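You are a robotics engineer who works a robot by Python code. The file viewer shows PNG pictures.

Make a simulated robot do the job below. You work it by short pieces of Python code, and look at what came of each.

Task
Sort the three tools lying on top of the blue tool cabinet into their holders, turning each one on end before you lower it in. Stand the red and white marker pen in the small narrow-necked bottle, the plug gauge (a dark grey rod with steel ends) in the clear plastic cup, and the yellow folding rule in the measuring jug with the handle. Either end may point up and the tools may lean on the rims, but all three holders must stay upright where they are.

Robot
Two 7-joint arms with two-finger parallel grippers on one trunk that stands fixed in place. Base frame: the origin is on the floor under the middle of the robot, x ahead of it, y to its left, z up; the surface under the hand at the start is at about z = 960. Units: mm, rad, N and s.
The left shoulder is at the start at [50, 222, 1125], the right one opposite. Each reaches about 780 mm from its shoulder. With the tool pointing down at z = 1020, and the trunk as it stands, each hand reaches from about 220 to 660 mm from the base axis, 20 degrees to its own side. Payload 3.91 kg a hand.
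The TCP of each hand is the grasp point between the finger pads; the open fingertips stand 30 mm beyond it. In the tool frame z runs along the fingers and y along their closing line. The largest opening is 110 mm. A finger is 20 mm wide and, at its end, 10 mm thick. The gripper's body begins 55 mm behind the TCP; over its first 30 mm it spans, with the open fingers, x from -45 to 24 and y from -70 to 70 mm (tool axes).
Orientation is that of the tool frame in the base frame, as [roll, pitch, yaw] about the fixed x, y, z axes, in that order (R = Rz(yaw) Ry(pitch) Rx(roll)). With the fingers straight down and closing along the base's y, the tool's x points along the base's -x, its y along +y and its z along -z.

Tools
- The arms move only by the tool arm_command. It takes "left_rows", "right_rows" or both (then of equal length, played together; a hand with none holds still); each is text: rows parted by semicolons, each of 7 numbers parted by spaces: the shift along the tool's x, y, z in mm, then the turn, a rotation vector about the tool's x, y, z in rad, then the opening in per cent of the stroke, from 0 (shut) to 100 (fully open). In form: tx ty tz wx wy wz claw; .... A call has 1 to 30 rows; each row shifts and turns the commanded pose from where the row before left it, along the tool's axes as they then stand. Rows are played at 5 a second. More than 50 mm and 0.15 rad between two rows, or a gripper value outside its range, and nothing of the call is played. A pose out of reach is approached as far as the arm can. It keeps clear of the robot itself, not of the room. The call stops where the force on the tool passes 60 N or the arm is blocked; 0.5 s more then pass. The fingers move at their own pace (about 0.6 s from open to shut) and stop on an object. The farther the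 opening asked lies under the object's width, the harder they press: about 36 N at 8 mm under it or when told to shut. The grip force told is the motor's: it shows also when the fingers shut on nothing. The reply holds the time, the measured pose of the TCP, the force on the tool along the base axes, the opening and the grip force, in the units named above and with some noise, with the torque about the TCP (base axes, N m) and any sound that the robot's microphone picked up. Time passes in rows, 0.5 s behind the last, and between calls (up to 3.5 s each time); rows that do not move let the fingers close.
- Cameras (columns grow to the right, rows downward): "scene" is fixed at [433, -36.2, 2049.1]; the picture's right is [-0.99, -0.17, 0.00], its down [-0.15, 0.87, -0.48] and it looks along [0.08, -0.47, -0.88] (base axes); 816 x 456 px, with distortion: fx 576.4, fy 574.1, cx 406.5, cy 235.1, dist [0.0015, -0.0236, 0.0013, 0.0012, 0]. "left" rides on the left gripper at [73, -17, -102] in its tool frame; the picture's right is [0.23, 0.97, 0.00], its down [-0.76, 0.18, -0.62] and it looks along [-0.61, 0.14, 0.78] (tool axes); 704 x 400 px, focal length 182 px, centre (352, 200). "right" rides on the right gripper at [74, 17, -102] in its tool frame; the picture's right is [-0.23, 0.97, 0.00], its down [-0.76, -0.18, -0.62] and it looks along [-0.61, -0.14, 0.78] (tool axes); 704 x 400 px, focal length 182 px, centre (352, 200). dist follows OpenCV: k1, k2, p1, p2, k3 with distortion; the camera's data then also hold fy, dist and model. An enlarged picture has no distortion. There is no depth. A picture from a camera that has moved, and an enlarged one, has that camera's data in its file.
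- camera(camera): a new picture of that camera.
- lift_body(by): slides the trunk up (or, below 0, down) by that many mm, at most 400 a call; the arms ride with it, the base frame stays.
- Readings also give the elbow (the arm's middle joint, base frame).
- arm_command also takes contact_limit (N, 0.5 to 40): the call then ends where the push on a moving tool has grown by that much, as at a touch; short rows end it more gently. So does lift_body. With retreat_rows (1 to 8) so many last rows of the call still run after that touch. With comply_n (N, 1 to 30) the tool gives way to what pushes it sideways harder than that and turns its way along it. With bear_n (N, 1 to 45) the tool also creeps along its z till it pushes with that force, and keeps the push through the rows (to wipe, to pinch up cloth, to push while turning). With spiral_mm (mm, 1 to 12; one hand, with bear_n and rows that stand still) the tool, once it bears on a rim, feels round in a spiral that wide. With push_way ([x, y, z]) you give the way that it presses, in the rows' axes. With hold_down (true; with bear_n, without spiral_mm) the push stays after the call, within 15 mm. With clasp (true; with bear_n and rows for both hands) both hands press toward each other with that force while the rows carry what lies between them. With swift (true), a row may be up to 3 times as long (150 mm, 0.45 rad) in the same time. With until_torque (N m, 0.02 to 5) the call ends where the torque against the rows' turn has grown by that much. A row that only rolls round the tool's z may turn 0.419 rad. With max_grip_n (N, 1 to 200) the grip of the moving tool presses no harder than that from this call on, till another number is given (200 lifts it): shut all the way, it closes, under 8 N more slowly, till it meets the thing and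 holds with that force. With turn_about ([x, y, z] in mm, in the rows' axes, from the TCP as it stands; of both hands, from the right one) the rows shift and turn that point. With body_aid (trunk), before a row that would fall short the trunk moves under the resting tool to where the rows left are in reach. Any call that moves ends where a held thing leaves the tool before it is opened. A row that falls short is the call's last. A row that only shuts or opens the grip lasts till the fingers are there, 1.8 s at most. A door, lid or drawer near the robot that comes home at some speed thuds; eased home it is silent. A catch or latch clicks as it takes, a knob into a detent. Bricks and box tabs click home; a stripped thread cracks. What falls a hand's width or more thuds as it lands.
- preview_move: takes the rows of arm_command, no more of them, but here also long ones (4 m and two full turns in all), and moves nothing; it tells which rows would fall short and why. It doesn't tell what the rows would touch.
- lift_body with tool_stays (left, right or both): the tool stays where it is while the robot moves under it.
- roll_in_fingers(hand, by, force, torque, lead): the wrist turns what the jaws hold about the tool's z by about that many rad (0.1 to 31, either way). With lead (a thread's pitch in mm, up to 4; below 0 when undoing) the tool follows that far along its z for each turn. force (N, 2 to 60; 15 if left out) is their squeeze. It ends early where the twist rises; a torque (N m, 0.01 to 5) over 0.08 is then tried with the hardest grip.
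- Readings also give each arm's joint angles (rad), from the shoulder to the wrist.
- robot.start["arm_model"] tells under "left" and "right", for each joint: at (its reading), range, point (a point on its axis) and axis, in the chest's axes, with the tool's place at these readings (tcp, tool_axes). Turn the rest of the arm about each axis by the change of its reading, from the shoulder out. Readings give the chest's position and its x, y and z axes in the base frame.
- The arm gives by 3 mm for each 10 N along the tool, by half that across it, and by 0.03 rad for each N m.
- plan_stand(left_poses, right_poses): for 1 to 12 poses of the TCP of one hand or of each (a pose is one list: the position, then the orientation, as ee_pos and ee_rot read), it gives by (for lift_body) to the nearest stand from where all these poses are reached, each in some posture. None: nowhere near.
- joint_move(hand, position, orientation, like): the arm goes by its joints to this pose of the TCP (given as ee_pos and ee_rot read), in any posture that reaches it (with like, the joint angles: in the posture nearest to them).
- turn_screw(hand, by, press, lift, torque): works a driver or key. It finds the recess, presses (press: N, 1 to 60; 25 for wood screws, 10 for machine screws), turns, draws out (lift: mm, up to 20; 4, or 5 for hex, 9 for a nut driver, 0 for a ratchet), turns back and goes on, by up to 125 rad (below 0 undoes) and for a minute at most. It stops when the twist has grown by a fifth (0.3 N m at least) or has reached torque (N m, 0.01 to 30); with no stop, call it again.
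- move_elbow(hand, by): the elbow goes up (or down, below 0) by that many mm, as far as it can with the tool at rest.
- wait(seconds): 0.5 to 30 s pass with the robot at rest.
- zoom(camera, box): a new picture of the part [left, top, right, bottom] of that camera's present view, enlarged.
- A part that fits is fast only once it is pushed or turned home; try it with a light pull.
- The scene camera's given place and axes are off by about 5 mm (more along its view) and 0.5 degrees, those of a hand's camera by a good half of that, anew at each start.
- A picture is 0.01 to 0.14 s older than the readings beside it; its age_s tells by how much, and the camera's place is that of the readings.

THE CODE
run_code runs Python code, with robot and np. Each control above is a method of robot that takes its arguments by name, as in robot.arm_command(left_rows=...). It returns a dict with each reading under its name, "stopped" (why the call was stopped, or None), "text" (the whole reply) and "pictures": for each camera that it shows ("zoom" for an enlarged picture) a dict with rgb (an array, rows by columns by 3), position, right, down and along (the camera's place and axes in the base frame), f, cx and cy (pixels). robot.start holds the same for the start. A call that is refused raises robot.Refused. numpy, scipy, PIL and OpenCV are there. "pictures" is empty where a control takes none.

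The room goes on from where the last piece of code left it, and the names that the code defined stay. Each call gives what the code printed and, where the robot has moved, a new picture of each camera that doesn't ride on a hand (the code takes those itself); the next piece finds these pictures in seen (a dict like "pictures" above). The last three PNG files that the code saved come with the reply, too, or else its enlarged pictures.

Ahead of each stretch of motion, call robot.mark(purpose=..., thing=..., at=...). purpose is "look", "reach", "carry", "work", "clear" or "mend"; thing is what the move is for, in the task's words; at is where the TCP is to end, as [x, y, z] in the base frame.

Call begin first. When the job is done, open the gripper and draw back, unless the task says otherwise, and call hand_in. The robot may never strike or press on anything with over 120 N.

Request:
begin()

```text
The code runs in /workdir/runs/start0.
clock: 0.0
left_ee_pos: [277.5, -34.5, 1295.7]
left_ee_rot: [-3.14, 0.001, -3.139]
left_ft_force: [-0.3, 1.0, 0.2]
left_wrist_torque: [-0.01, 0.0, 0.0]
left_width: 110.1
left_gripper_force: 0.1
left_joint angles: [2.597, 0.075, -1.595, 1.255, -0.579, 1.888, -1.801]
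left_elbow: [205.2, 220.9, 1380.0]
right_ee_pos: [321.3, -455.3, 1296.4]
right_ee_rot: [-3.14, 0.002, 3.141]
right_ft_force: [0.4, -0.3, 0.4]
right_wrist_torque: [0.03, -0.02, 0.0]
right_width: 110.2
right_gripper_force: 0.0
right_joint angles: [2.421, -0.096, 1.445, 1.182, 0.798, 2.011, 1.817]
right_elbow: [243.2, -214.7, 1348.9]
trunk travel left (down, up): [-367.0, 115.0]
chest position: [0.1, 0.0, 1125.4]
chest axes: [[1.0, 0.0, 0.0], [0.0, 1.0, 0.0], [0.0, 0.0, 1.0]]
at 0 s; pictures: scene
```

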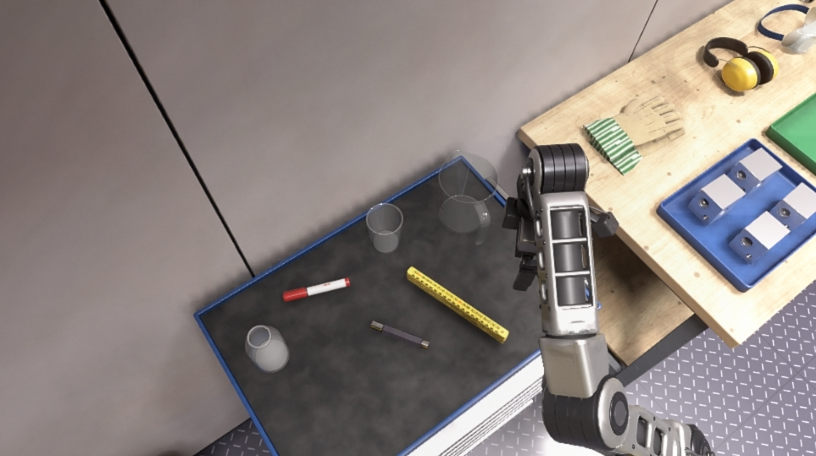

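```python
import numpy as np, cv2, json
from PIL import Image
s=robot.start
print(s.keys())
for k,v in s.items():
    if k not in('pictures','text'): print(k,v)
p=s['pictures']['scene']
print({k:v for k,v in p.items() if k!='rgb'})
for c in ['left','right']:
    r=robot.camera(camera=c)
    pp=r['pictures'][c]
    print({k:v for k,v in pp.items() if k!='rgb'})
    Image.fromarray(pp['rgb']).save(f'{c}0.png')
r=robot.zoom(camera='scene',box=[180,130,580,400])
z=r['pictures']['zoom']
print({k:v for k,v in z.items() if k!='rgb'}, z['rgb'].shape)
Image.fromarray(z['rgb']).save('z0.png')
```

```text
dict_keys(['stopped', 'text', 'clock', 'left_ee_pos', 'left_ee_rot', 'left_ft_force', 'left_wrist_torque', 'left_width', 'left_gripper_force', 'left_joint angles', 'left_elbow', 'right_ee_pos', 'right_ee_rot', 'right_ft_force', 'right_wrist_torque', 'right_width', 'right_gripper_force', 'right_joint angles', 'right_elbow', 'trunk travel left (down, up)', 'chest position', 'chest axes', 'pictures', 'arm_model'])
stopped None
clock 0.0
left_ee_pos [277.5, -34.5, 1295.7]
left_ee_rot [-3.14, 0.001, -3.139]
left_ft_force [-0.3, 1.0, 0.2]
left_wrist_torque [-0.01, 0.0, 0.0]
left_width 110.1
left_gripper_force 0.1
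left_joint angles [2.597, 0.075, -1.595, 1.255, -0.579, 1.888, -1.801]
left_elbow [205.2, 220.9, 1380.0]
right_ee_pos [321.3, -455.3, 1296.4]
right_ee_rot [-3.14, 0.002, 3.141]
right_ft_force [0.4, -0.3, 0.4]
right_wrist_torque [0.03, -0.02, 0.0]
right_width 110.2
right_gripper_force 0.0
right_joint angles [2.421, -0.096, 1.445, 1.182, 0.798, 2.011, 1.817]
right_elbow [243.2, -214.7, 1348.9]
trunk travel left (down, up) [-367.0, 115.0]
chest position [0.1, 0.0, 1125.4]
chest axes [[1.0, 0.0, 0.0], [0.0, 1.0, 0.0], [0.0, 0.0, 1.0]]
arm_model {'left': {'at': [2.5967, 0.07487, -1.59558, 1.25489, -0.5798, 1.88827, -1.80153], 'range': [[-1.15192, 2.96706], [-0.40143, 2.56563], [-2.56563, 2.56563], [0.03491, 2.51327], [-2.86234, 2.86234], [-2.00713, 2.00713], [-3.00197, 3.00197]], 'point': [[50.0, 157.8, 0.0], [50.0, 222.2, 0.0], [96.1, 228.9, 76.1], [205.0, 224.6, 254.8], [234.5, 147.0, 299.6], [277.2, -34.0, 361.0], [277.2, -34.1, 306.0]], 'axis': [[0.0, -1.0, 0.0], [-0.8552, 0.0, 0.5183], [-0.5169, -0.0748, -0.8528], [0.8539, 0.0248, -0.5198], [-0.2176, 0.9243, -0.3135], [0.9733, 0.2294, 0.0006], [-0.0009, 0.0012, 1.0]], 'slides': [False, False, False, False, False, False, False], 'tcp': [277.3, -34.2, 171.0], 'tool_axes': [[-1.0, -0.0007, -0.0009], [-0.0007, 1.0, -0.0012], [0.0009, -0.0012, -1.0]]}, 'right': {'at': [2.4199, -0.09652, 1.44478, 1.18124, 0.79674, 2.00992, 1.81776], 'range': [[-1.15192, 2.96706], [-0.40143, 2.56563], [-2.56563, 2.56563], [0.03491, 2.51327], [-2.86234, 2.86234], [-2.00713, 2.00713], [-3.00197, 3.00197]], 'point': [[50.0, -157.8, 0.0], [50.0, -222.2, 0.0], [108.7, -213.6, 66.7], [245.1, -213.3, 225.5], [277.8, -284.8, 277.5], [321.1, -456.6, 361.1], [321.1, -456.7, 306.1]], 'axis': [[0.0, -1.0, 0.0], [0.7507, 0.0, -0.6606], [0.6575, 0.0964, 0.7472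], [0.7528, -0.125, -0.6463], [0.2209, -0.8769, 0.4269], [0.9696, 0.2445, 0.0005], [0.001, -0.0017, -1.0]], 'slides': [False, False, False, False, False, False, False], 'tcp': [321.3, -456.9, 171.1], 'tool_axes': [[-1.0, -0.0001, -0.001], [-0.0001, 1.0, -0.0017], [0.001, -0.0017, -1.0]]}}
{'position': array([ 433. ,  -36.2, 2049.1]), 'right': array([-0.986 , -0.1666,  0.    ]), 'down': array([-0.1465,  0.8668, -0.4766]), 'along': array([ 0.0794, -0.47  , -0.8791]), 'f': 576.4, 'cx': 406.5, 'cy': 235.1, 'fy': 574.1, 'dist': array([ 0.0015, -0.0236,  0.0013,  0.0012,  0.    ]), 'model': 'radial', 'age_s': 0.107}
{'position': array([ 204.5,  -51.4, 1398.8]), 'right': array([-0.2281,  0.9737, -0.0018]), 'down': array([0.7606, 0.1793, 0.624 ]), 'along': array([ 0.6078,  0.141 , -0.7814]), 'f': 182.5, 'cx': 352.0, 'cy': 200.0, 'age_s': 0.133}
{'position': array([ 248.1, -439.7, 1399. ]), 'right': array([ 0.2272,  0.9739, -0.0023]), 'down': array([ 0.7605, -0.1759,  0.6251]), 'along': array([ 0.6083, -0.1438, -0.7805]), 'f': 182.5, 'cx': 352.0, 'cy': 200.0, 'age_s': 0.112}
{'position': array([ 433. ,  -36.2, 2049.1]), 'right': array([-0.986 , -0.1666,  0.    ]), 'down': array([-0.1465,  0.8668, -0.4766]), 'along': array([ 0.0794, -0.47  , -0.8791]), 'f': 961.0, 'cx': 452.6, 'cy': 176.5, 'age_s': 0.107} (453, 816, 3)
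at 0 s; pictures: left0.png, right0.png, z0.png
```

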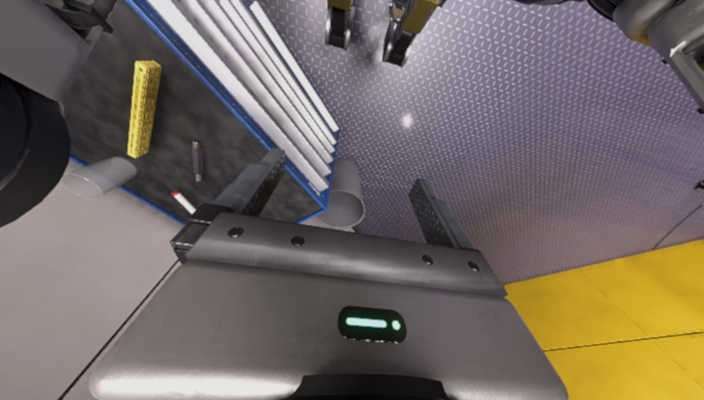

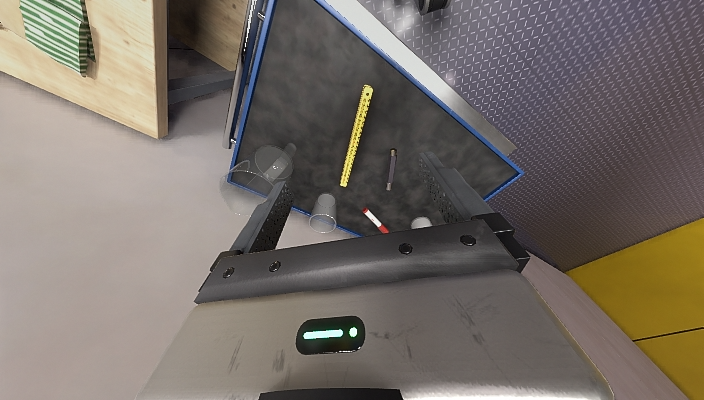

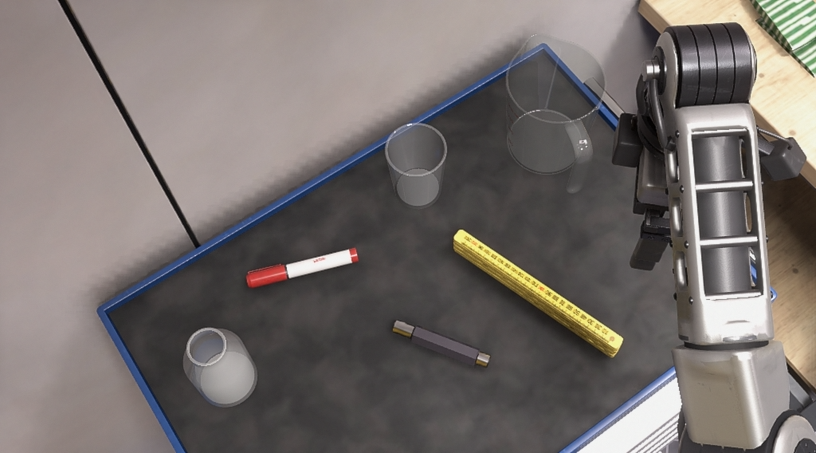

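```python
from scipy.spatial.transform import Rotation as Rot
def ray(p,u,v):
    if 'dist' in p:
        K=np.array([[p['f'],0,p['cx']],[0,p['fy'],p['cy']],[0,0,1]])
        x,y=cv2.undistortPoints(np.array([[[u,v]]],float),K,np.array(p['dist']))[0,0]
    else:
        x=(u-p['cx'])/p['f']; y=(v-p['cy'])/p['f']
    d=x*np.array(p['right'])+y*np.array(p['down'])+np.array(p['along'])
    return np.array(p['position'],float), d/np.linalg.norm(d)
def onz(p,u,v,z):
    o,d=ray(p,u,v); return o+d*(z-o[2])/d[2]
def proj(p,X):
    X=np.asarray(X,float)-p['position']
    x=X@p['right']/(X@p['along']); y=X@p['down']/(X@p['along'])
    if 'dist' in p:
        k1,k2,p1,p2,k3=p['dist']; r2=x*x+y*y; g=1+k1*r2+k2*r2**2
        x,y=x*g+2*p1*x*y+p2*(r2+2*x*x), y*g+p1*(r2+2*y*y)+2*p2*x*y
    return np.stack([p['cx']+p['f']*x,p['cy']+p.get('fy',p['f'])*y],-1)
def tri(*obs):
    A=np.zeros((3,3));b=np.zeros(3)
    rs=[ray(*o) for o in obs]
    for o,d in rs:
        M=np.eye(3)-np.outer(d,d);A+=M;b+=M@o
    X=np.linalg.solve(A,b)
    return X,[round(float(np.linalg.norm(np.cross(X-o,d))),1) for o,d in rs]
Z={}
def zoom(name,cam,box,save=True):
    z=robot.zoom(camera=cam,box=box)['pictures']['zoom']; Z[name]=z
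    if save: Image.fromarray(z['rgb']).save(name+'.png')
    return z
np.set_printoptions(precision=2,suppress=True)
zoom('s_bottle','scene',[200,305,336,381])
zoom('s_cup','scene',[320,190,456,266])
zoom('s_jug','scene',[380,145,570,251])
```

```text
at 0 s; pictures: s_bottle.png, s_cup.png, s_jug.png
```

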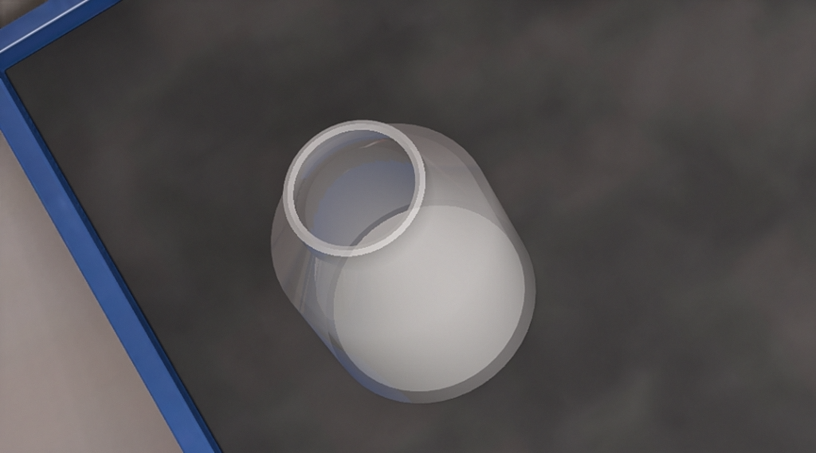

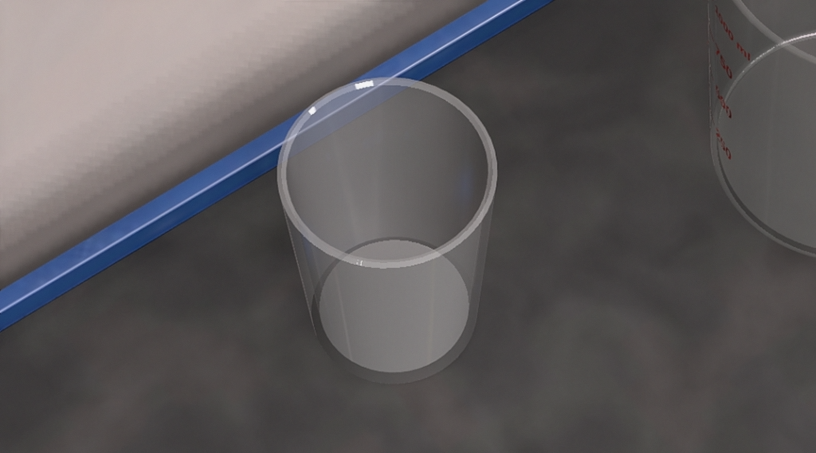

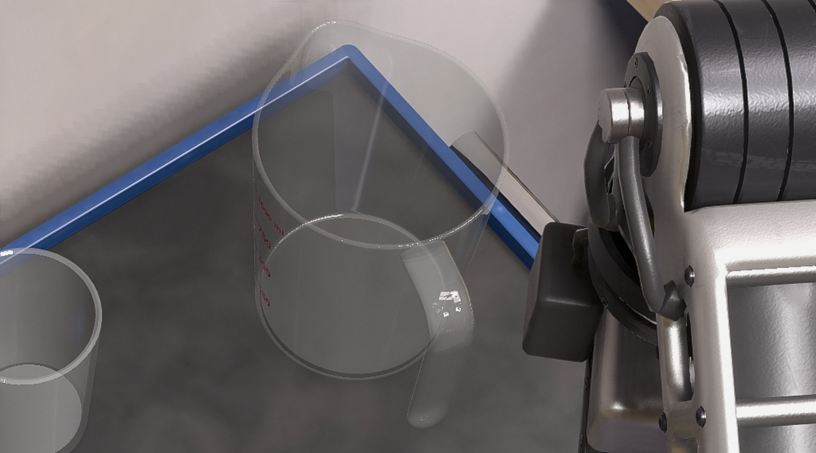

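```python
zoom('s_pen','scene',[250,252,386,328])
zoom('s_gauge','scene',[332,297,468,373])
zoom('s_rule','scene',[375,258,539,350])
```

```text
at 0 s; pictures: s_pen.png, s_gauge.png, s_rule.png
```

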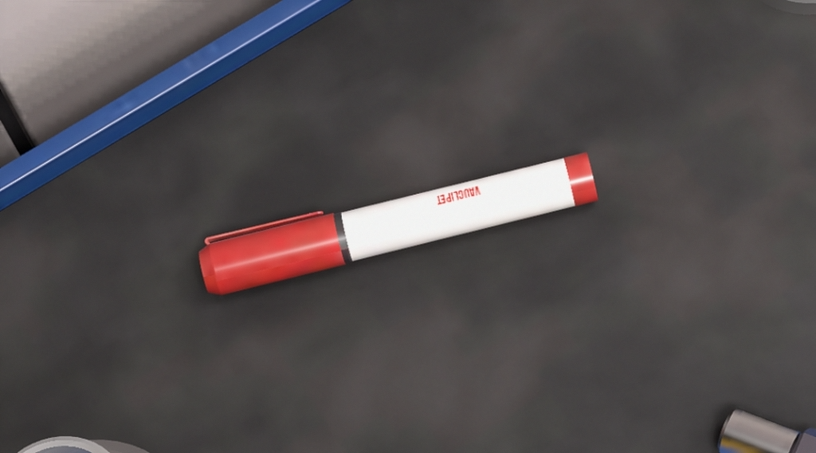

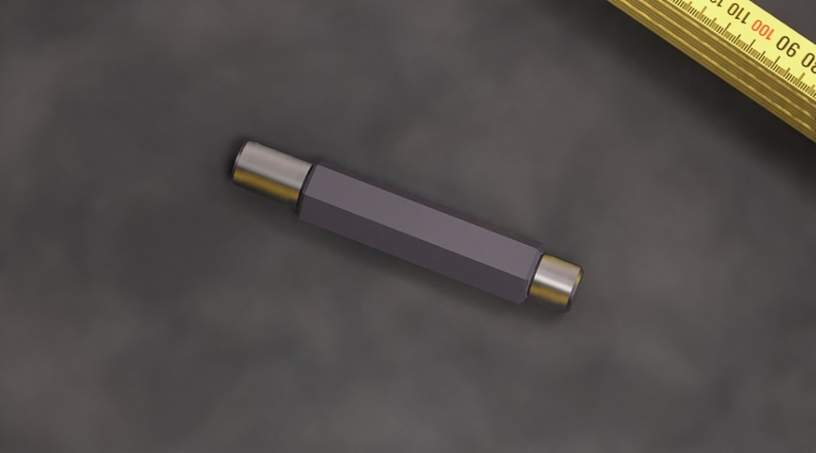

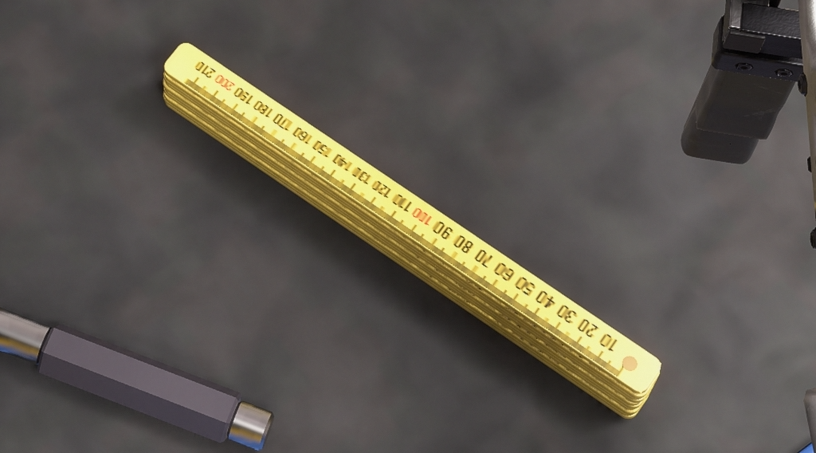

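```python
zoom('r_a','right',[200,130,400,244])
zoom('r_b','right',[270,78,480,198])
zoom('r_c','right',[330,130,530,244])
```

```text
at 0 s; pictures: r_a.png, r_b.png, r_c.png
```

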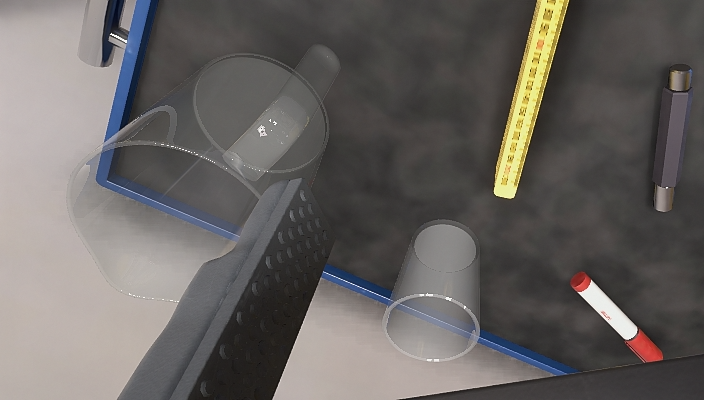

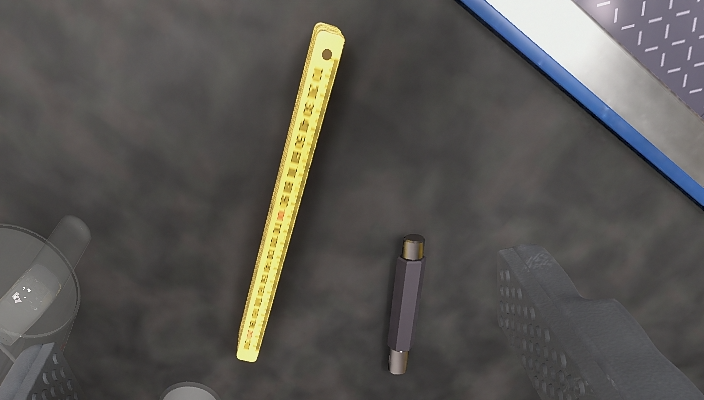

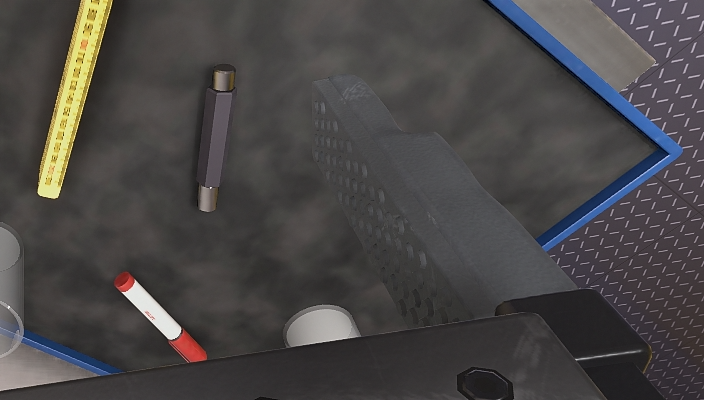

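```python
zoom('l_a','left',[50,120,230,222])
zoom('l_b','left',[60,50,260,164])
print('rule rivet',tri((Z['s_rule'],629.5,363.5),(Z['r_b'],327,54.5)))
print('rule 100',tri((Z['s_rule'],423,216),(Z['r_b'],281,216),(Z['r_a'],540,45)))
print('rule 200',tri((Z['s_rule'],225,82),(Z['r_b'],250,335),(Z['r_a'],508,170)))
print('gauge short end',tri((Z['s_gauge'],577,289),(Z['r_b'],414,241)))
print('gauge long end',tri((Z['s_gauge'],240,161),(Z['r_b'],398,369)))
print('pen butt',tri((Z['s_pen'],592,177),(Z['r_a'],579,279)))
print('cup rim',tri((Z['s_cup'],387,172),(Z['r_a'],431.5,327)))
print('cup bottom',tri((Z['s_cup'],394,305),(Z['r_a'],445,248)))
print('jug bottom',tri((Z['s_jug'],353,295),(Z['r_a'],261,113)))
print('corner',tri((Z['s_jug'],347,46),(Z['r_a'],97,183)))
```

```text
rule rivet (array([ 313.93, -424.48,  991.43]), [1.2, 1.2])
rule 100 (array([ 401.36, -471.97,  994.81]), [2.1, 0.9, 1.2])
rule 200 (array([ 487.86, -516.09,  995.92]), [1.7, 0.9, 0.8])
gauge short end (array([ 449.76, -381.59,  971.84]), [2.2, 2.2])
gauge long end (array([ 565.23, -405.84,  969.88]), [0.8, 0.8])
pen butt (array([ 628.73, -487.84,  969.22]), [1.0, 1.0])
cup rim (array([ 571.89, -595.41, 1059.09]), [0.8, 0.8])
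cup bottom (array([ 572.89, -596.26,  962.24]), [1.0, 1.0])
jug bottom (array([ 420.02, -693.42,  956.86]), [0.7, 0.7])
corner (array([ 441.7 , -841.77,  969.97]), [1.9, 1.9])
at 0 s; pictures: l_a.png, l_b.png
```

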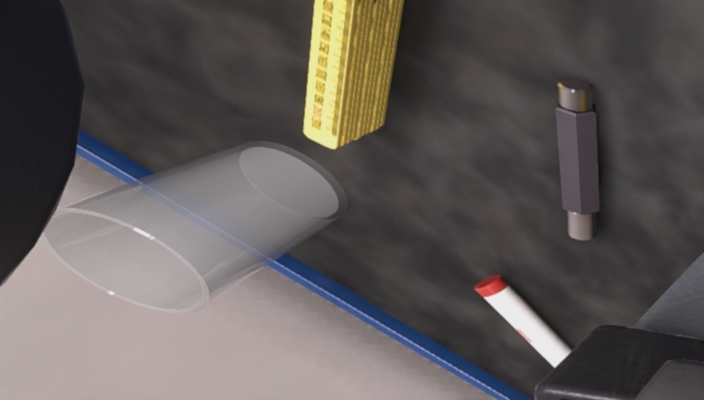

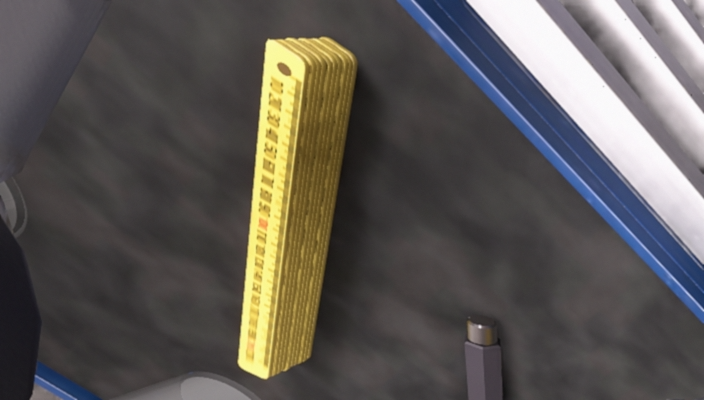

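```python
from scipy.optimize import least_squares
pts={
'rivet':[('s_rule',629.5,363.5),('r_b',327,54.5),('l_b',284,69)],
'100':[('s_rule',423,216),('r_b',281,216),('r_a',540,45),('l_b',263,225)],
'200':[('s_rule',225,82),('r_b',250,335),('r_a',508,170),('l_a',318,111)],
'gs':[('s_gauge',577,289),('r_b',414,241),('l_a',574,85)],
'gl':[('s_gauge',240,161),('r_b',398,369),('l_a',581,233)],
'pb':[('s_pen',592,177),('r_a',579,279),('l_a',488,283)],
'cuprim':[('s_cup',387,172),('r_a',431.5,327),('l_a',128,260)],
'cupbot':[('s_cup',394,305),('r_a',445,248),('l_a',289,181)],
}
for k,o in pts.items():
    print(k,tri(*[(Z[n],u,v) for n,u,v in o]), tri(*[(Z[n],u,v) for n,u,v in o if n[0]!='s']))
def circ(p,uv,z):
    P=np.array([onz(p,u,v,z)[:2] for u,v in uv])
    r=least_squares(lambda c:np.linalg.norm(P-c[:2],axis=1)-c[2],[*P.mean(0),20])
    return r.x,np.abs(r.fun).max()
print('bottle base',circ(Z['s_bottle'],[(535,290),(420,403),(500,372),(350,378),(522,245)],961))
print('bottle inner base',circ(Z['s_bottle'],[(525,290),(430,206),(333,305),(425,391)],963))
for z in (1020,1030,1040,1050,1060,1070):
    print(z,'mouth outer',circ(Z['s_bottle'],[(283,195),(362,120),(426,182),(348,256)],z),'inner',circ(Z['s_bottle'],[(293,193),(361,130),(416,183),(349,247)],z))
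print('cup base',circ(Z['s_cup'],[(319,306),(469,304),(394,239),(394,372)],963))
for z in (1050,1055,1060,1065):
    print(z,'cup',circ(Z['s_cup'],[(277,172),(497,172),(387,77),(387,268)],z),circ(Z['s_cup'],[(286,172),(489,172),(387,84),(387,261)],z))
print('jug base',circ(Z['s_jug'],[(260,295),(352,212),(352,379),(290,357),(410,360),(400,226)],962))
for z in (1090,1100,1110,1120,1130):
    print(z,'jug',circ(Z['s_jug'],[(252,135),(510,140),(385,249),(290,212),(470,222),(470,62)],z), circ(Z['r_a'],[(67,195),(145,141),(200,154),(240,180),(100,150),(78,230)],z))
print('pen',onz(Z['s_pen'],592,177,969),onz(Z['s_pen'],203,271,969),onz(Z['s_pen'],345,237,969))
print('pen dia',np.linalg.norm(onz(Z['s_pen'],450,185,969)-onz(Z['s_pen'],460,235,969)))
print('gauge',onz(Z['s_gauge'],577,289,969),onz(Z['s_gauge'],240,161,969),onz(Z['s_gauge'],309,190,969),onz(Z['s_gauge'],535,274,969))
print('rule top corners',[onz(Z['s_rule'],u,v,994) for u,v in [(186,41),(162,70),(663,363),(640,393)]])
sc=s['pictures']['scene']
print('cabinet',[onz(sc,u,v,970) for u,v in [(194,315),(461,155),(542,348),(405,455),(275,455)]])
print('wall', onz(sc,253,277,970))
```

```text
rivet (array([ 314.15, -424.57,  989.46]), [1.4, 1.2, 0.6]) (array([ 315.1 , -425.08,  988.22]), [0.4, 0.4])
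100 (array([ 402.47, -472.31,  991.02]), [2.6, 1.2, 1.4, 1.3]) (array([ 404.34, -473.32,  988.5 ]), [0.2, 0.2, 0.3])
200 (array([ 489.51, -516.77,  991.71]), [2.2, 1.5, 1.3, 1.7]) (array([ 492.19, -518.23,  988.62]), [0.5, 0.4, 0.9])
gs (array([ 450.81, -381.3 ,  967.43]), [2.5, 2.8, 1.6]) (array([ 453.85, -382.21,  963.98]), [1.3, 1.3])
gl (array([ 565.94, -405.67,  968.38]), [1.0, 1.1, 0.8]) (array([ 567.84, -406.25,  966.65]), [0.3, 0.3])
pb (array([ 630.18, -487.62,  967.37]), [1.5, 1.4, 1.7]) (array([ 634.14, -489.3 ,  964.03]), [0.1, 0.1])
cuprim (array([ 573.09, -596.15, 1056.56]), [1.0, 1.5, 1.1]) (array([ 575.88, -598.31, 1054.35]), [0.7, 0.7])
cupbot (array([ 573.85, -596.96,  959.71]), [1.0, 1.5, 0.8]) (array([ 576.21, -598.91,  957.4 ]), [0.7, 0.7])
bottle base (array([ 743.51, -313.02,   33.88]), np.float64(0.520857942380708))
bottle inner base (array([ 743.65, -313.73,   30.9 ]), np.float64(0.09626157666444257))
1020 mouth outer (array([ 760.02, -329.22,   22.13]), np.float64(0.061560585311898564)) inner (array([ 759.98, -329.  ,   19.04]), np.float64(0.054616396509292287))
1030 mouth outer (array([ 756.84, -326.37,   21.92]), np.float64(0.06096238703463541)) inner (array([ 756.8 , -326.16,   18.86]), np.float64(0.05408567657183028))
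1040 mouth outer (array([ 753.67, -323.52,   21.7 ]), np.float64(0.06036418876258409)) inner (array([ 753.62, -323.31,   18.67]), np.float64(0.053554956642496876))
1050 mouth outer (array([ 750.49, -320.68,   21.49]), np.float64(0.05976599044636899)) inner (array([ 750.44, -320.47,   18.49]), np.float64(0.053024236715113915))
1060 mouth outer (array([ 747.31, -317.83,   21.27]), np.float64(0.05916779213965384)) inner (array([ 747.27, -317.62,   18.3 ]), np.float64(0.05249351676700087))
1070 mouth outer (array([ 744.13, -314.98,   21.06]), np.float64(0.058569593842602075)) inner (array([ 744.09, -314.78,   18.12]), np.float64(0.05196279683838512))
cup base (array([ 572.54, -594.9 ,   27.  ]), np.float64(0.041752263370614884))
1050 cup (array([ 573.08, -600.  ,   37.21]), np.float64(0.05945329964762891)) (array([ 572.9 , -599.95,   34.41]), np.float64(0.1293513284936907))
1055 cup (array([ 572.38, -597.17,   37.02]), np.float64(0.0591557654018402)) (array([ 572.2 , -597.13,   34.24]), np.float64(0.1287039891478443))
1060 cup (array([ 571.68, -594.35,   36.84]), np.float64(0.05885823107165322)) (array([ 571.5 , -594.3 ,   34.06]), np.float64(0.128056649868995))
1065 cup (array([ 570.98, -591.53,   36.65]), np.float64(0.05856069684507048)) (array([ 570.8 , -591.48,   33.89]), np.float64(0.1274093106827081))
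jug base (array([ 420.46, -690.23,   49.04]), np.float64(1.461165416327482))
1090 jug (array([ 418.88, -700.8 ,   61.28]), np.float64(0.8468484693631595)) (array([ 427.63, -705.11,   60.47]), np.float64(0.716987163853382))
1100 jug (array([ 419.03, -693.88,   60.64]), np.float64(0.8380188534896504)) (array([ 421.82, -696.52,   58.52]), np.float64(0.6937836954617183))
1110 jug (array([ 419.17, -686.95,   60.  ]), np.float64(0.8291892377338783)) (array([ 416.01, -687.93,   56.56]), np.float64(0.6705802281538453))
1120 jug (array([ 419.32, -680.02,   59.36]), np.float64(0.820359621819307)) (array([ 410.2 , -679.34,   54.6 ]), np.float64(0.6473767598400784))
1130 jug (array([ 419.47, -673.09,   58.72]), np.float64(0.8115300057294164)) (array([ 404.39, -670.75,   52.65]), np.float64(0.6241732919289262))
pen [ 628.34 -486.94  969.  ] [ 751.   -430.99  969.  ] [ 706.6  -451.12  969.  ]
pen dia 19.12968770098995
gauge [ 448.29 -380.8   969.  ] [ 564.88 -405.41  969.  ] [ 540.47 -399.35  969.  ] [ 462.54 -383.5   969.  ]
rule top corners [array([ 506.03, -530.93,  994.  ]), array([ 513.6 , -516.31,  994.  ]), array([ 300.41, -425.19,  994.  ]), array([ 308.19, -411.59,  994.  ])]
cabinet [array([ 915.86, -364.85,  970.  ]), array([ 441.82, -841.94,  970.  ]), array([ 232.41, -412.21,  970.  ]), array([ 459.52, -176.42,  970.  ]), array([ 685.64, -137.95,  970.  ])]
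wall [ 824.46 -464.12  970.  ]
at 0 s; pictures: none, as the robot has not moved
```

```python
zoom('s_grip','scene',[420,140,700,300])
zoom('l_grip','left',[0,0,300,240])
zoom('r_grip','right',[100,130,640,400])
```

```text
at 0 s; pictures: s_grip.png, l_grip.png, r_grip.png
```

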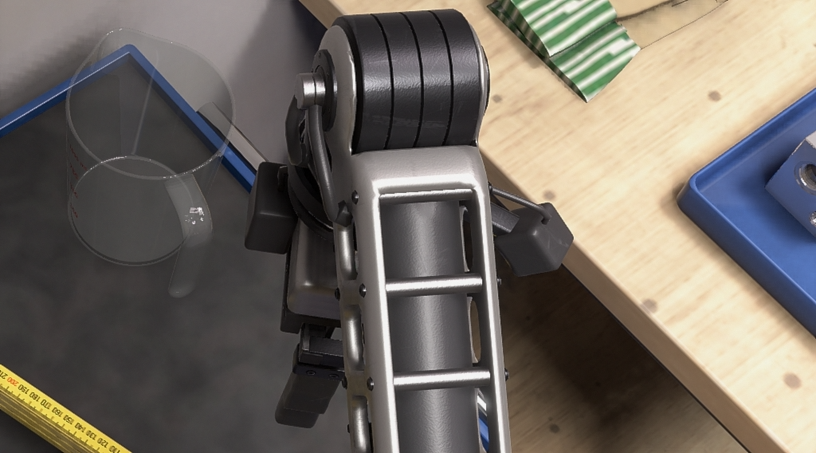

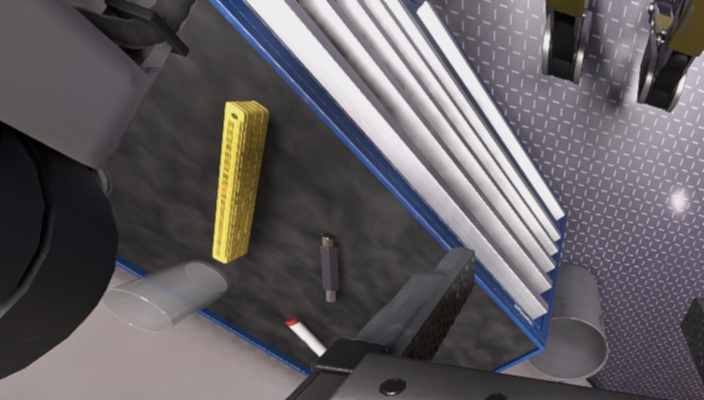

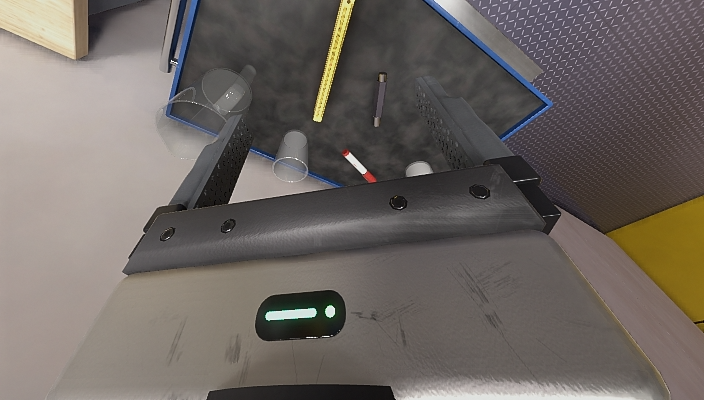

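```python
def Rof(rpy): return Rot.from_euler('xyz',rpy).as_matrix()
R0=Rof(s['right_ee_rot']); P0=np.array(s['right_ee_pos'])
def tool_hit(p,u,v,axis,val,R=R0,P=P0):
    o,d=ray(p,u,v); o=R.T@(o-P); d=R.T@d
    return o+d*(val-o[axis])/d[axis]
g=Z['r_grip']
for n,(u,v),x in [('rail front L',(160,214),20),('rail front R',(498,165),20),('rail back L',(126,275),20),('rail back R',(545,230),20),('body L',(48,398),24),('body R',(668,398),24),('body L0',(124,279),24),('body R0',(552,234),24)]:
    print(n,tool_hit(g,u,v,0,x), tool_hit(g,u,v,0,x-5))
g=Z['r_c']
for n,(u,v) in [('tip',(313,82)),('tip2',(314,155)),('edge',(340,130)),('edge',(440,250)),('edge',(490,315)),('back edge',(392,325))]:
    print(n,tool_hit(g,u,v,1,55))
g=Z['r_a']
for n,(u,v) in [('tip',(303,178)),('tip2',(335,242)),('edge',(185,398)),('back edge',(272,398))]:
    print(n,tool_hit(g,u,v,1,-55))
# overlay model boxes on scene zoom
im=Z['s_grip']['rgb'].copy()
def box_edges(lo,hi):
    import itertools
    C=np.array(list(itertools.product(*zip(lo,hi))),float)
    return [(C[i],C[j]) for i in range(8) for j in range(i) if (C[i]!=C[j]).sum()==1]
def drawbox(im,p,lo,hi,R,P,col):
    for a,b in box_edges(lo,hi):
        cv2.line(im,tuple(np.round(proj(p,P+R@a)).astype(int)),tuple(np.round(proj(p,P+R@b)).astype(int)),col,1)
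drawbox(im,Z['s_grip'],(-45,-70,-85),(24,70,-55),R0,P0,(255,0,0))
drawbox(im,Z['s_grip'],(-10,55,-55),(10,65,30),R0,P0,(0,255,0))
drawbox(im,Z['s_grip'],(72,15,-104),(76,19,-100),R0,P0,(0,255,255))
Image.fromarray(im).resize((1632,906)).save('ov.png')
for u,v in [(246,248),(283,252),(258,163),(290,165)]:
    print('box',[tool_hit(Z['s_grip'],u,v,1,y) for y in (-20,0,20)])
for u,v in [(572,233),(560,268),(520,278),(500,240),(550,202)]:
    print('cam',[tool_hit(Z['s_grip'],u,v,1,y) for y in (0,17,35)])
```

```text
rail front L [ 20.  -53.2 -57.5] [ 15.   -59.68 -53.23]
rail front R [ 20.    48.58 -58.18] [ 15.    51.71 -53.97]
rail back L [ 20.   -51.55 -76.19] [ 15.   -57.87 -73.68]
rail back R [ 20.    47.9  -76.56] [ 15.    50.96 -74.09]
body L [ 24.   -46.79 -98.45] [ 19.   -53.14 -98.01]
body R [ 24.    44.81 -99.81] [ 19.    47.81 -99.51]
body L0 [ 24.   -46.35 -79.1 ] [ 19.   -52.65 -76.69]
body R0 [ 24.    46.04 -79.42] [ 19.    49.17 -77.04]
tip [-2.48 55.   40.75]
tip2 [-22.61  55.    40.15]
edge [-4.35 55.   20.44]
edge [  0.94  55.   -26.98]
edge [  1.86  55.   -41.84]
back edge [-29.76  55.   -13.55]
tip [  7.23 -55.    22.62]
tip2 [-11.21 -55.    21.52]
edge [  7.66 -55.   -40.52]
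back edge [-10.88 -55.   -26.38]
box [array([-40.33, -20.  ,   0.38]), array([-43.65,   0.  , -34.03]), array([-46.97,  20.  , -68.44])]
box [array([-20.92, -20.  ,  -1.13]), array([-25.12,   0.  , -35.47]), array([-29.32,  20.  , -69.81])]
box [array([-46.82, -20.  , -82.79]), array([ -49.84,    0.  , -113.4 ]), array([ -52.86,   20.  , -144.01])]
box [array([-31.63, -20.  , -85.04]), array([ -35.34,    0.  , -115.55]), array([ -39.06,   20.  , -146.06])]
cam [array([100.86,   0.  , -92.14]), array([  92.17,   17.  , -119.03]), array([  82.96,   35.  , -147.49])]
cam [array([105.69,   0.  , -59.11]), array([ 96.8 ,  17.  , -87.34]), array([  87.38,   35.  , -117.23])]
cam [array([ 90.85,   0.  , -44.08]), array([ 82.56,  17.  , -72.92]), array([  73.79,   35.  , -103.46])]
cam [array([ 71.8 ,   0.  , -76.77]), array([  64.28,   17.  , -104.28]), array([  56.33,   35.  , -133.41])]
cam [array([  83.42,    0.  , -115.65]), array([  75.43,   17.  , -141.57]), array([  66.97,   35.  , -169.03])]
at 0 s; pictures: ov.png
```

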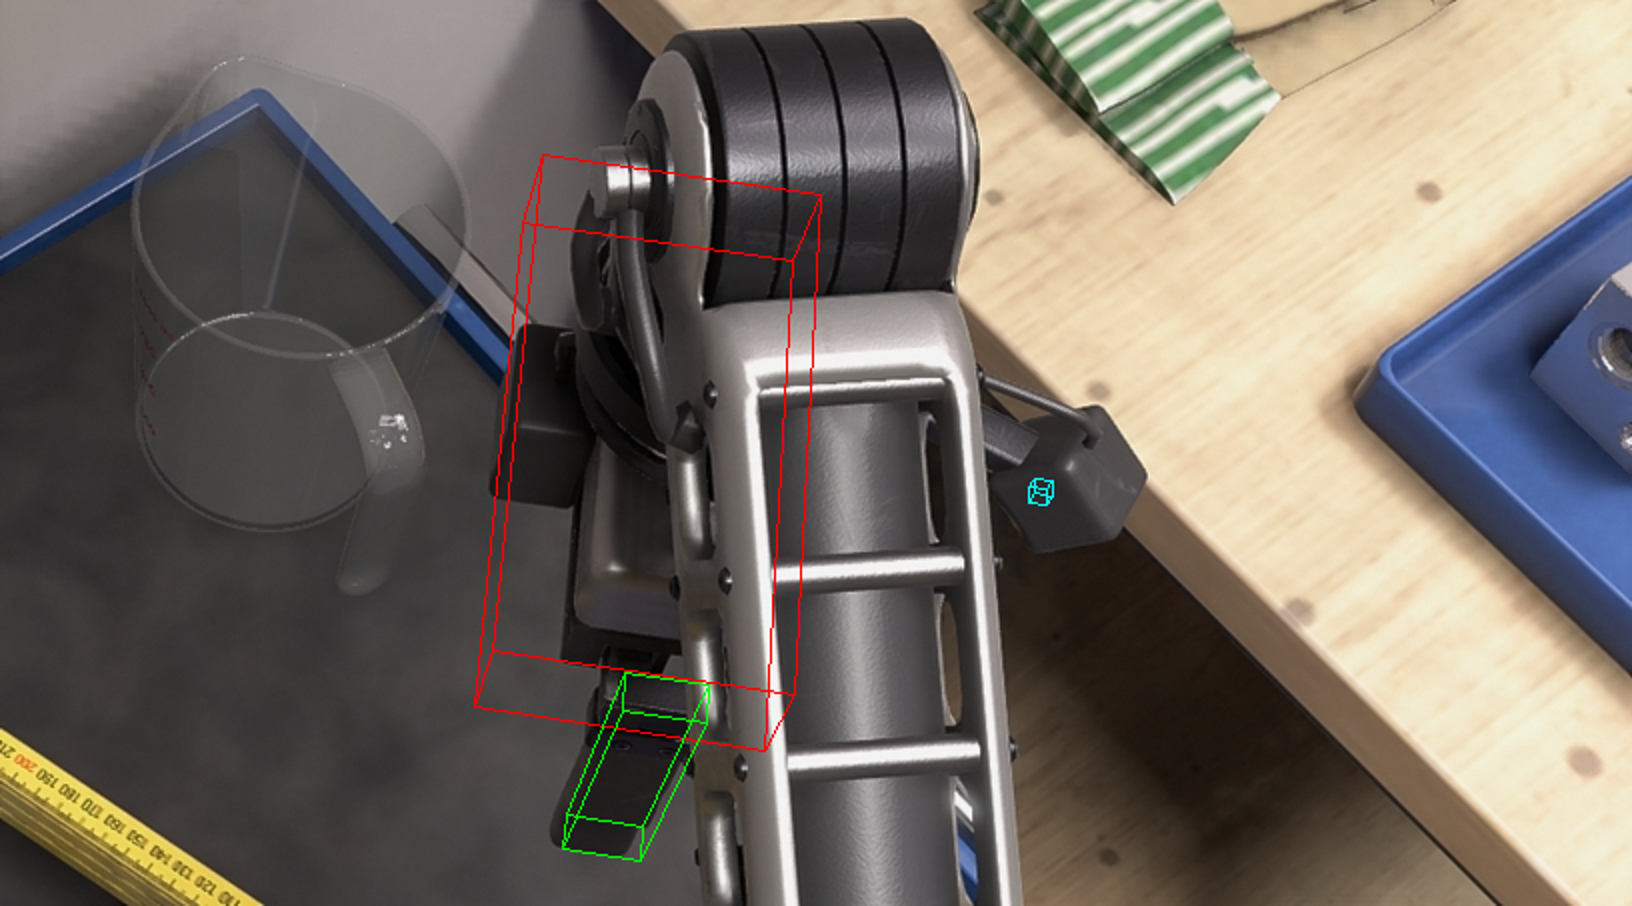

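```python
print('handle end',tri((Z['s_jug'],423,420),(Z['r_a'],320,52)),'root',tri((Z['s_jug'],422,248),(Z['r_a'],240,168)))
AM=s['arm_model']['right']
def fk(q,chest=np.array([0,0,1125.4])):
    R=np.eye(3);t=np.zeros(3);P=[]
    for i in range(7):
        a=np.array(AM['axis'][i]);a=a/np.linalg.norm(a);p=np.array(AM['point'][i])
        P.append(R@p+t+chest)
        Ri=Rot.from_rotvec(a*(q[i]-AM['at'][i])).as_matrix()
        t=R@(p-Ri@p)+t;R=R@Ri
    return R@np.array(AM['tcp'])+t+chest,R@np.array(AM['tool_axes']).T,np.array(P)
def Rz(a): return Rot.from_euler('z',a,degrees=True).as_matrix()
def Ry(a): return Rot.from_euler('y',a,degrees=True).as_matrix()
def Rx(a): return Rot.from_euler('x',a,degrees=True).as_matrix()
RD=np.diag([-1.,1,-1])
def ori(yaw,tilt,side=0,camtop=False):
    # tilt: outward from straight down; side>0 leans the wrist to the left
    R=Rz(yaw)@Rx(-side)@Ry(-tilt)@RD
    return R@Rz(180) if camtop else R
def boxpts(lo,hi,st=5):
    g=[np.linspace(a,b,max(2,int(np.ceil((b-a)/st))+1)) for a,b in zip(lo,hi)]
    G=np.stack(np.meshgrid(*g,indexing='ij'),-1)
    m=np.ones(G.shape[:3],bool);m[1:-1,1:-1,1:-1]=False
    return G[m]
def cylpts(r,z0,z1):
    a=np.linspace(0,2*np.pi,36,endpoint=False)
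    return np.array([[r*np.cos(t),r*np.sin(t),z] for t in a for z in np.arange(z0,z1+1,5)])
def grip_parts(w):
    h=w/2
    return {'fing':np.vstack([boxpts((-10,h,0),(10,h+10,30),3),boxpts((-10,-h-10,0),(10,-h,30),3),boxpts((-11,h,-55),(11,h+16,0),3),boxpts((-11,-h-16,-55),(11,-h,0),3)]),
     'body':boxpts((-24,-56,-110),(24,56,-55)),'box':boxpts((-47,-22,-115),(-20,22,-62)),
     'cam':boxpts((55,-6,-138),(100,42,-88)),'wrist':cylpts(38,-225,-110)}
TZ=957.
HOLD={'cup':(np.array([574,-597.]),29,37,1057),'jug':(np.array([421,-693.]),52,61,1102),'bottle':(np.array([745,-314.]),34,30,1070)}
def dist_holder(X,h):
    c,r0,r1,zt=h
    r=r0+(r1-r0)*np.clip((X[:,2]-TZ)/(zt-TZ),0,1)
    dr=np.linalg.norm(X[:,:2]-c,axis=1)-r;dz=X[:,2]-zt
    return np.where((dr>0)&(dz>0),np.hypot(dr,dz),np.maximum(dr,dz)).min()
butt=np.array([631,-488.,966]);pd=np.array([np.cos(np.radians(24.5)),np.sin(np.radians(24.5)),0])
SH=np.array([50,-222.2,1125.4])
GP=grip_parts(40)
for gd in (28,36,44):
  for tilt in (30,35,40):
    for side,dy in ((0,0),(4,0),(0,-5),(3,-4)):
        R=ori(24.5+dy,tilt,side);P=butt+gd*pd-R@np.array([0,0,28])
        W=P-190*R[:,2]
        print(gd,tilt,side,dy,'reach %.0f'%np.linalg.norm(W-SH),{k:round(dist_holder(P+v@R.T,HOLD['cup'])) for k,v in GP.items()})
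q=np.array(AM['at']);
for e in (0.035,0.2,0.4,0.6):
    q[3]=e;print(e,np.linalg.norm(fk(q)[2][5]-SH))
```

```text
handle end (array([ 378.22, -617.65,  978.26]), [3.0, 3.0]) root (array([ 393.55, -640.13, 1096.34]), [1.2, 1.2])
28 30 0 0 reach 590 {'fing': 49, 'body': 11, 'box': 65, 'cam': 33, 'wrist': 27}
28 30 4 0 reach 579 {'fing': 51, 'body': 15, 'box': 70, 'cam': 39, 'wrist': 33}
28 30 0 -5 reach 582 {'fing': 49, 'body': 10, 'box': 66, 'cam': 43, 'wrist': 31}
28 30 3 -4 reach 576 {'fing': 51, 'body': 14, 'box': 70, 'cam': 46, 'wrist': 35}
28 35 0 0 reach 580 {'fing': 44, 'body': 0, 'box': 56, 'cam': 33, 'wrist': 18}
28 35 4 0 reach 570 {'fing': 46, 'body': 6, 'box': 61, 'cam': 39, 'wrist': 24}
28 35 0 -5 reach 572 {'fing': 45, 'body': 2, 'box': 57, 'cam': 44, 'wrist': 24}
28 35 3 -4 reach 566 {'fing': 46, 'body': 6, 'box': 61, 'cam': 46, 'wrist': 28}
28 40 0 0 reach 572 {'fing': 40, 'body': -5, 'box': 46, 'cam': 34, 'wrist': 11}
28 40 4 0 reach 562 {'fing': 42, 'body': -1, 'box': 52, 'cam': 39, 'wrist': 17}
28 40 0 -5 reach 562 {'fing': 41, 'body': -3, 'box': 49, 'cam': 46, 'wrist': 18}
28 40 3 -4 reach 557 {'fing': 43, 'body': -1, 'box': 53, 'cam': 47, 'wrist': 22}
36 30 0 0 reach 594 {'fing': 56, 'body': 17, 'box': 71, 'cam': 33, 'wrist': 31}
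36 30 4 0 reach 584 {'fing': 58, 'body': 21, 'box': 76, 'cam': 39, 'wrist': 37}
36 30 0 -5 reach 587 {'fing': 56, 'body': 16, 'box': 72, 'cam': 44, 'wrist': 35}
36 30 3 -4 reach 581 {'fing': 57, 'body': 20, 'box': 76, 'cam': 46, 'wrist': 39}
36 35 0 0 reach 585 {'fing': 51, 'body': 6, 'box': 61, 'cam': 33, 'wrist': 22}
36 35 4 0 reach 575 {'fing': 53, 'body': 11, 'box': 66, 'cam': 39, 'wrist': 28}
36 35 0 -5 reach 576 {'fing': 51, 'body': 7, 'box': 63, 'cam': 44, 'wrist': 28}
36 35 3 -4 reach 571 {'fing': 53, 'body': 11, 'box': 67, 'cam': 46, 'wrist': 31}
36 40 0 0 reach 576 {'fing': 47, 'body': -2, 'box': 51, 'cam': 34, 'wrist': 15}
36 40 4 0 reach 566 {'fing': 49, 'body': 2, 'box': 57, 'cam': 39, 'wrist': 21}
36 40 0 -5 reach 566 {'fing': 48, 'body': -1, 'box': 54, 'cam': 46, 'wrist': 21}
36 40 3 -4 reach 561 {'fing': 49, 'body': 3, 'box': 58, 'cam': 47, 'wrist': 25}
44 30 0 0 reach 599 {'fing': 63, 'body': 24, 'box': 77, 'cam': 33, 'wrist': 35}
44 30 4 0 reach 588 {'fing': 65, 'body': 28, 'box': 82, 'cam': 39, 'wrist': 41}
44 30 0 -5 reach 592 {'fing': 63, 'body': 23, 'box': 78, 'cam': 45, 'wrist': 40}
44 30 3 -4 reach 586 {'fing': 64, 'body': 27, 'box': 82, 'cam': 47, 'wrist': 43}
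44 35 0 0 reach 589 {'fing': 59, 'body': 13, 'box': 67, 'cam': 33, 'wrist': 27}
44 35 4 0 reach 579 {'fing': 60, 'body': 17, 'box': 72, 'cam': 39, 'wrist': 32}
44 35 0 -5 reach 581 {'fing': 58, 'body': 13, 'box': 69, 'cam': 45, 'wrist': 32}
44 35 3 -4 reach 575 {'fing': 60, 'body': 17, 'box': 72, 'cam': 47, 'wrist': 36}
44 40 0 0 reach 581 {'fing': 54, 'body': 2, 'box': 56, 'cam': 33, 'wrist': 18}
44 40 4 0 reach 571 {'fing': 56, 'body': 6, 'box': 62, 'cam': 39, 'wrist': 24}
44 40 0 -5 reach 571 {'fing': 54, 'body': 4, 'box': 59, 'cam': 46, 'wrist': 25}
44 40 3 -4 reach 566 {'fing': 56, 'body': 8, 'box': 63, 'cam': 47, 'wrist': 28}
0.035 586.2820176060708
0.2 586.7392336704575
0.4 581.9456857968592
0.6 571.3391432731014
at 0 s; pictures: none, as the robot has not moved
```

```python
from scipy.interpolate import CubicSpline, PchipInterpolator
from scipy.spatial.transform import Slerp
CMD={'P':P0.copy(),'R':R0.copy(),'w':110.}
def rows_of(poses,start=None):
    P,R=(CMD['P'],CMD['R']) if start is None else start
    out=[]
    for Pn,Rn,w in poses:
        t=R.T@(Pn-P);rv=Rot.from_matrix(R.T@Rn).as_rotvec()
        out.append([*t,*rv,np.clip(w/1.1,0,100)]);P,R=Pn,Rn
    return np.array(out)
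def txt(rows): return '; '.join('%.3f %.3f %.3f %.5f %.5f %.5f %.2f'%tuple(r) for r in rows)
def slerp(Ra,Rb,t): return Ra@Rot.from_rotvec(t*Rot.from_matrix(Ra.T@Rb).as_rotvec()).as_matrix()
def bez(C,t):
    C=[np.array(c,float) for c in C]
    while len(C)>1: C=[a*(1-t)+b*t for a,b in zip(C,C[1:])]
    return C[0]
def sm(t,a=0,b=1):
    x=np.clip((t-a)/(b-a),0,1);return x*x*(3-2*x)
def sample(f,vmax=40,wmax=0.135,ramp=2.0):
    # f(t)->(P,R,w); even pace with eased ends
    T=np.linspace(0,1,601);F=[f(t) for t in T]
    c=np.cumsum([0]+[max(np.linalg.norm(b[0]-a[0])/vmax,Rot.from_matrix(a[1].T@b[1]).magnitude()/wmax,1e-6) for a,b in zip(F,F[1:])])
    n=int(np.ceil(c[-1]+ramp));tt=np.linspace(0,n,2001)
    v=np.minimum(1,np.minimum(tt,n-tt)/ramp);S=np.concatenate([[0],np.cumsum((v[1:]+v[:-1])/2)]);S*=c[-1]/S[-1]
    return [f(np.interp(np.interp(k,tt,S),c,T)) for k in range(1,n+1)]
LAST={}
def show(r):
    LAST.update(r)
    P=np.array(r['right_ee_pos']);R=Rof(r['right_ee_rot'])
    print('stop',r['stopped'],'| pos',P,'err',P-CMD['P'],'roterr deg',np.degrees(Rot.from_matrix(R@CMD['R'].T).as_rotvec()))
    print(' F',r['right_ft_force'],'T',r['right_wrist_torque'],'w',r['right_width'],r['right_gripper_force'],'q',r['right_joint angles'],'elb',r['right_elbow'],'chest',r['chest position'])
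    ex=[l for l in r['text'].splitlines() if not l.startswith(('left_','right_','chest','trunk','clock'))]
    print(' ',ex)
    return P,R
def play(poses,**kw):
    r=robot.arm_command(right_rows=txt(rows_of(poses)),**kw)
    CMD.update(P=poses[-1][0].copy(),R=poses[-1][1].copy(),w=poses[-1][2])
    P,R=show(r)
    if r['stopped']: CMD.update(P=P,R=R)
    return r
NW=np.array([0.709,-0.705,0])
def clear(poses,extra=None):
    out={}
    for P,R,w in poses:
        parts=grip_parts(max(w,16))
        if extra is not None: parts['held']=extra
        for k,v in parts.items():
            X=P+v@R.T
            for n,d in [*[(n,dist_holder(X,h)) for n,h in HOLD.items()],('table',X[:,2].min()-TZ),('wall',907-(X@NW).max())]:
                if d<45: out[k,n]=min(out.get((k,n),1e9),round(float(d),1))
    return out
Rg=ori(19.5,33,4); tip=butt+36*pd; Pg=tip-Rg@np.array([0,0,29])
Ppre=Pg+np.array([-22,8,55])
def f(t): return bez([P0,P0+[150,0,-20],Ppre+[-50,15,110],Ppre],t),slerp(R0,Rg,sm(t,0,.9)),110+(45-110)*sm(t,.1,.8)
A=sample(f)
print(len(A),Pg,Ppre,clear(A+[(Pg,Rg,45)]))
r=robot.preview_move(right_rows=txt(rows_of(A+[(Pg,Rg,45)])));print(r)
```

```text
13 [ 648.3  -476.74  990.26] [ 626.3  -468.74 1045.26] {('body', 'cup'): 16.7, ('fing', 'table'): 0.5, ('wrist', 'cup'): 37.3}
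{'stopped': None, 'text': 'every row is in reach', 'every row is in reach': '', 'pictures': {}}
at 0 s; pictures: scene
```

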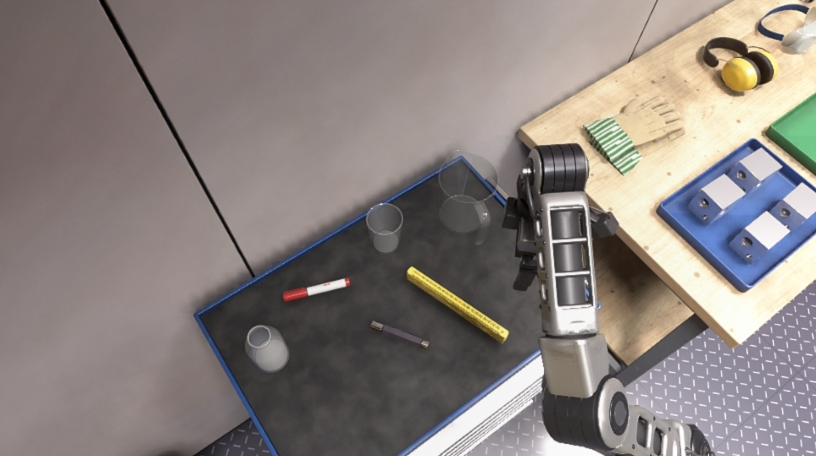

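```python
dt=Rg.T@np.array([np.cos(np.radians(19.5)),np.sin(np.radians(19.5)),0]);print(dt)
for yaw in (-10,10,30):
    Rp=ori(yaw,57,0,True);print(Rp@dt, np.degrees(Rot.from_matrix(Rg.T@Rp).as_rotvec()))
    Pp=np.array([745,-314,1070+99+20])-Rp@[0,0,29]
    Rm=ori((yaw+19.5)/2,45,2)@Rz(-90)
    seq=[(Ppre,Rg,45),(Pg,Rg,45),(Pg+[-20,10,80],Rg,0),((Pg+Pp)/2+[-20,0,60],Rm,0),(Pp,Rp,0),(Pp-[0,0,105],Rp,0)]
    print(yaw,robot.preview_move(right_rows=txt(rows_of(seq)))['text'],np.linalg.norm(Pp-190*Rp[:,2]-SH))
```

```text
[-0.84  0.    0.54]
[-0. -0. -1.] [  30.73   24.94 -151.4 ]
-10 every row is in reach 548.9565325405442
[-0. -0. -1.] [  34.94    5.8  -166.75]
10 every row is in reach 559.5218172448027
[-0. -0. -1.] [-36.87  15.67 170.77]
30 right hand would fall short: row 5 (row 5: the arm is stretched; short by 14.0 mm and 0.192 rad; another posture of the arm reaches the last pose; with body_aid the robot looks for a place from which the rows are in reach) 595.3107332750833
at 0 s; pictures: scene
```

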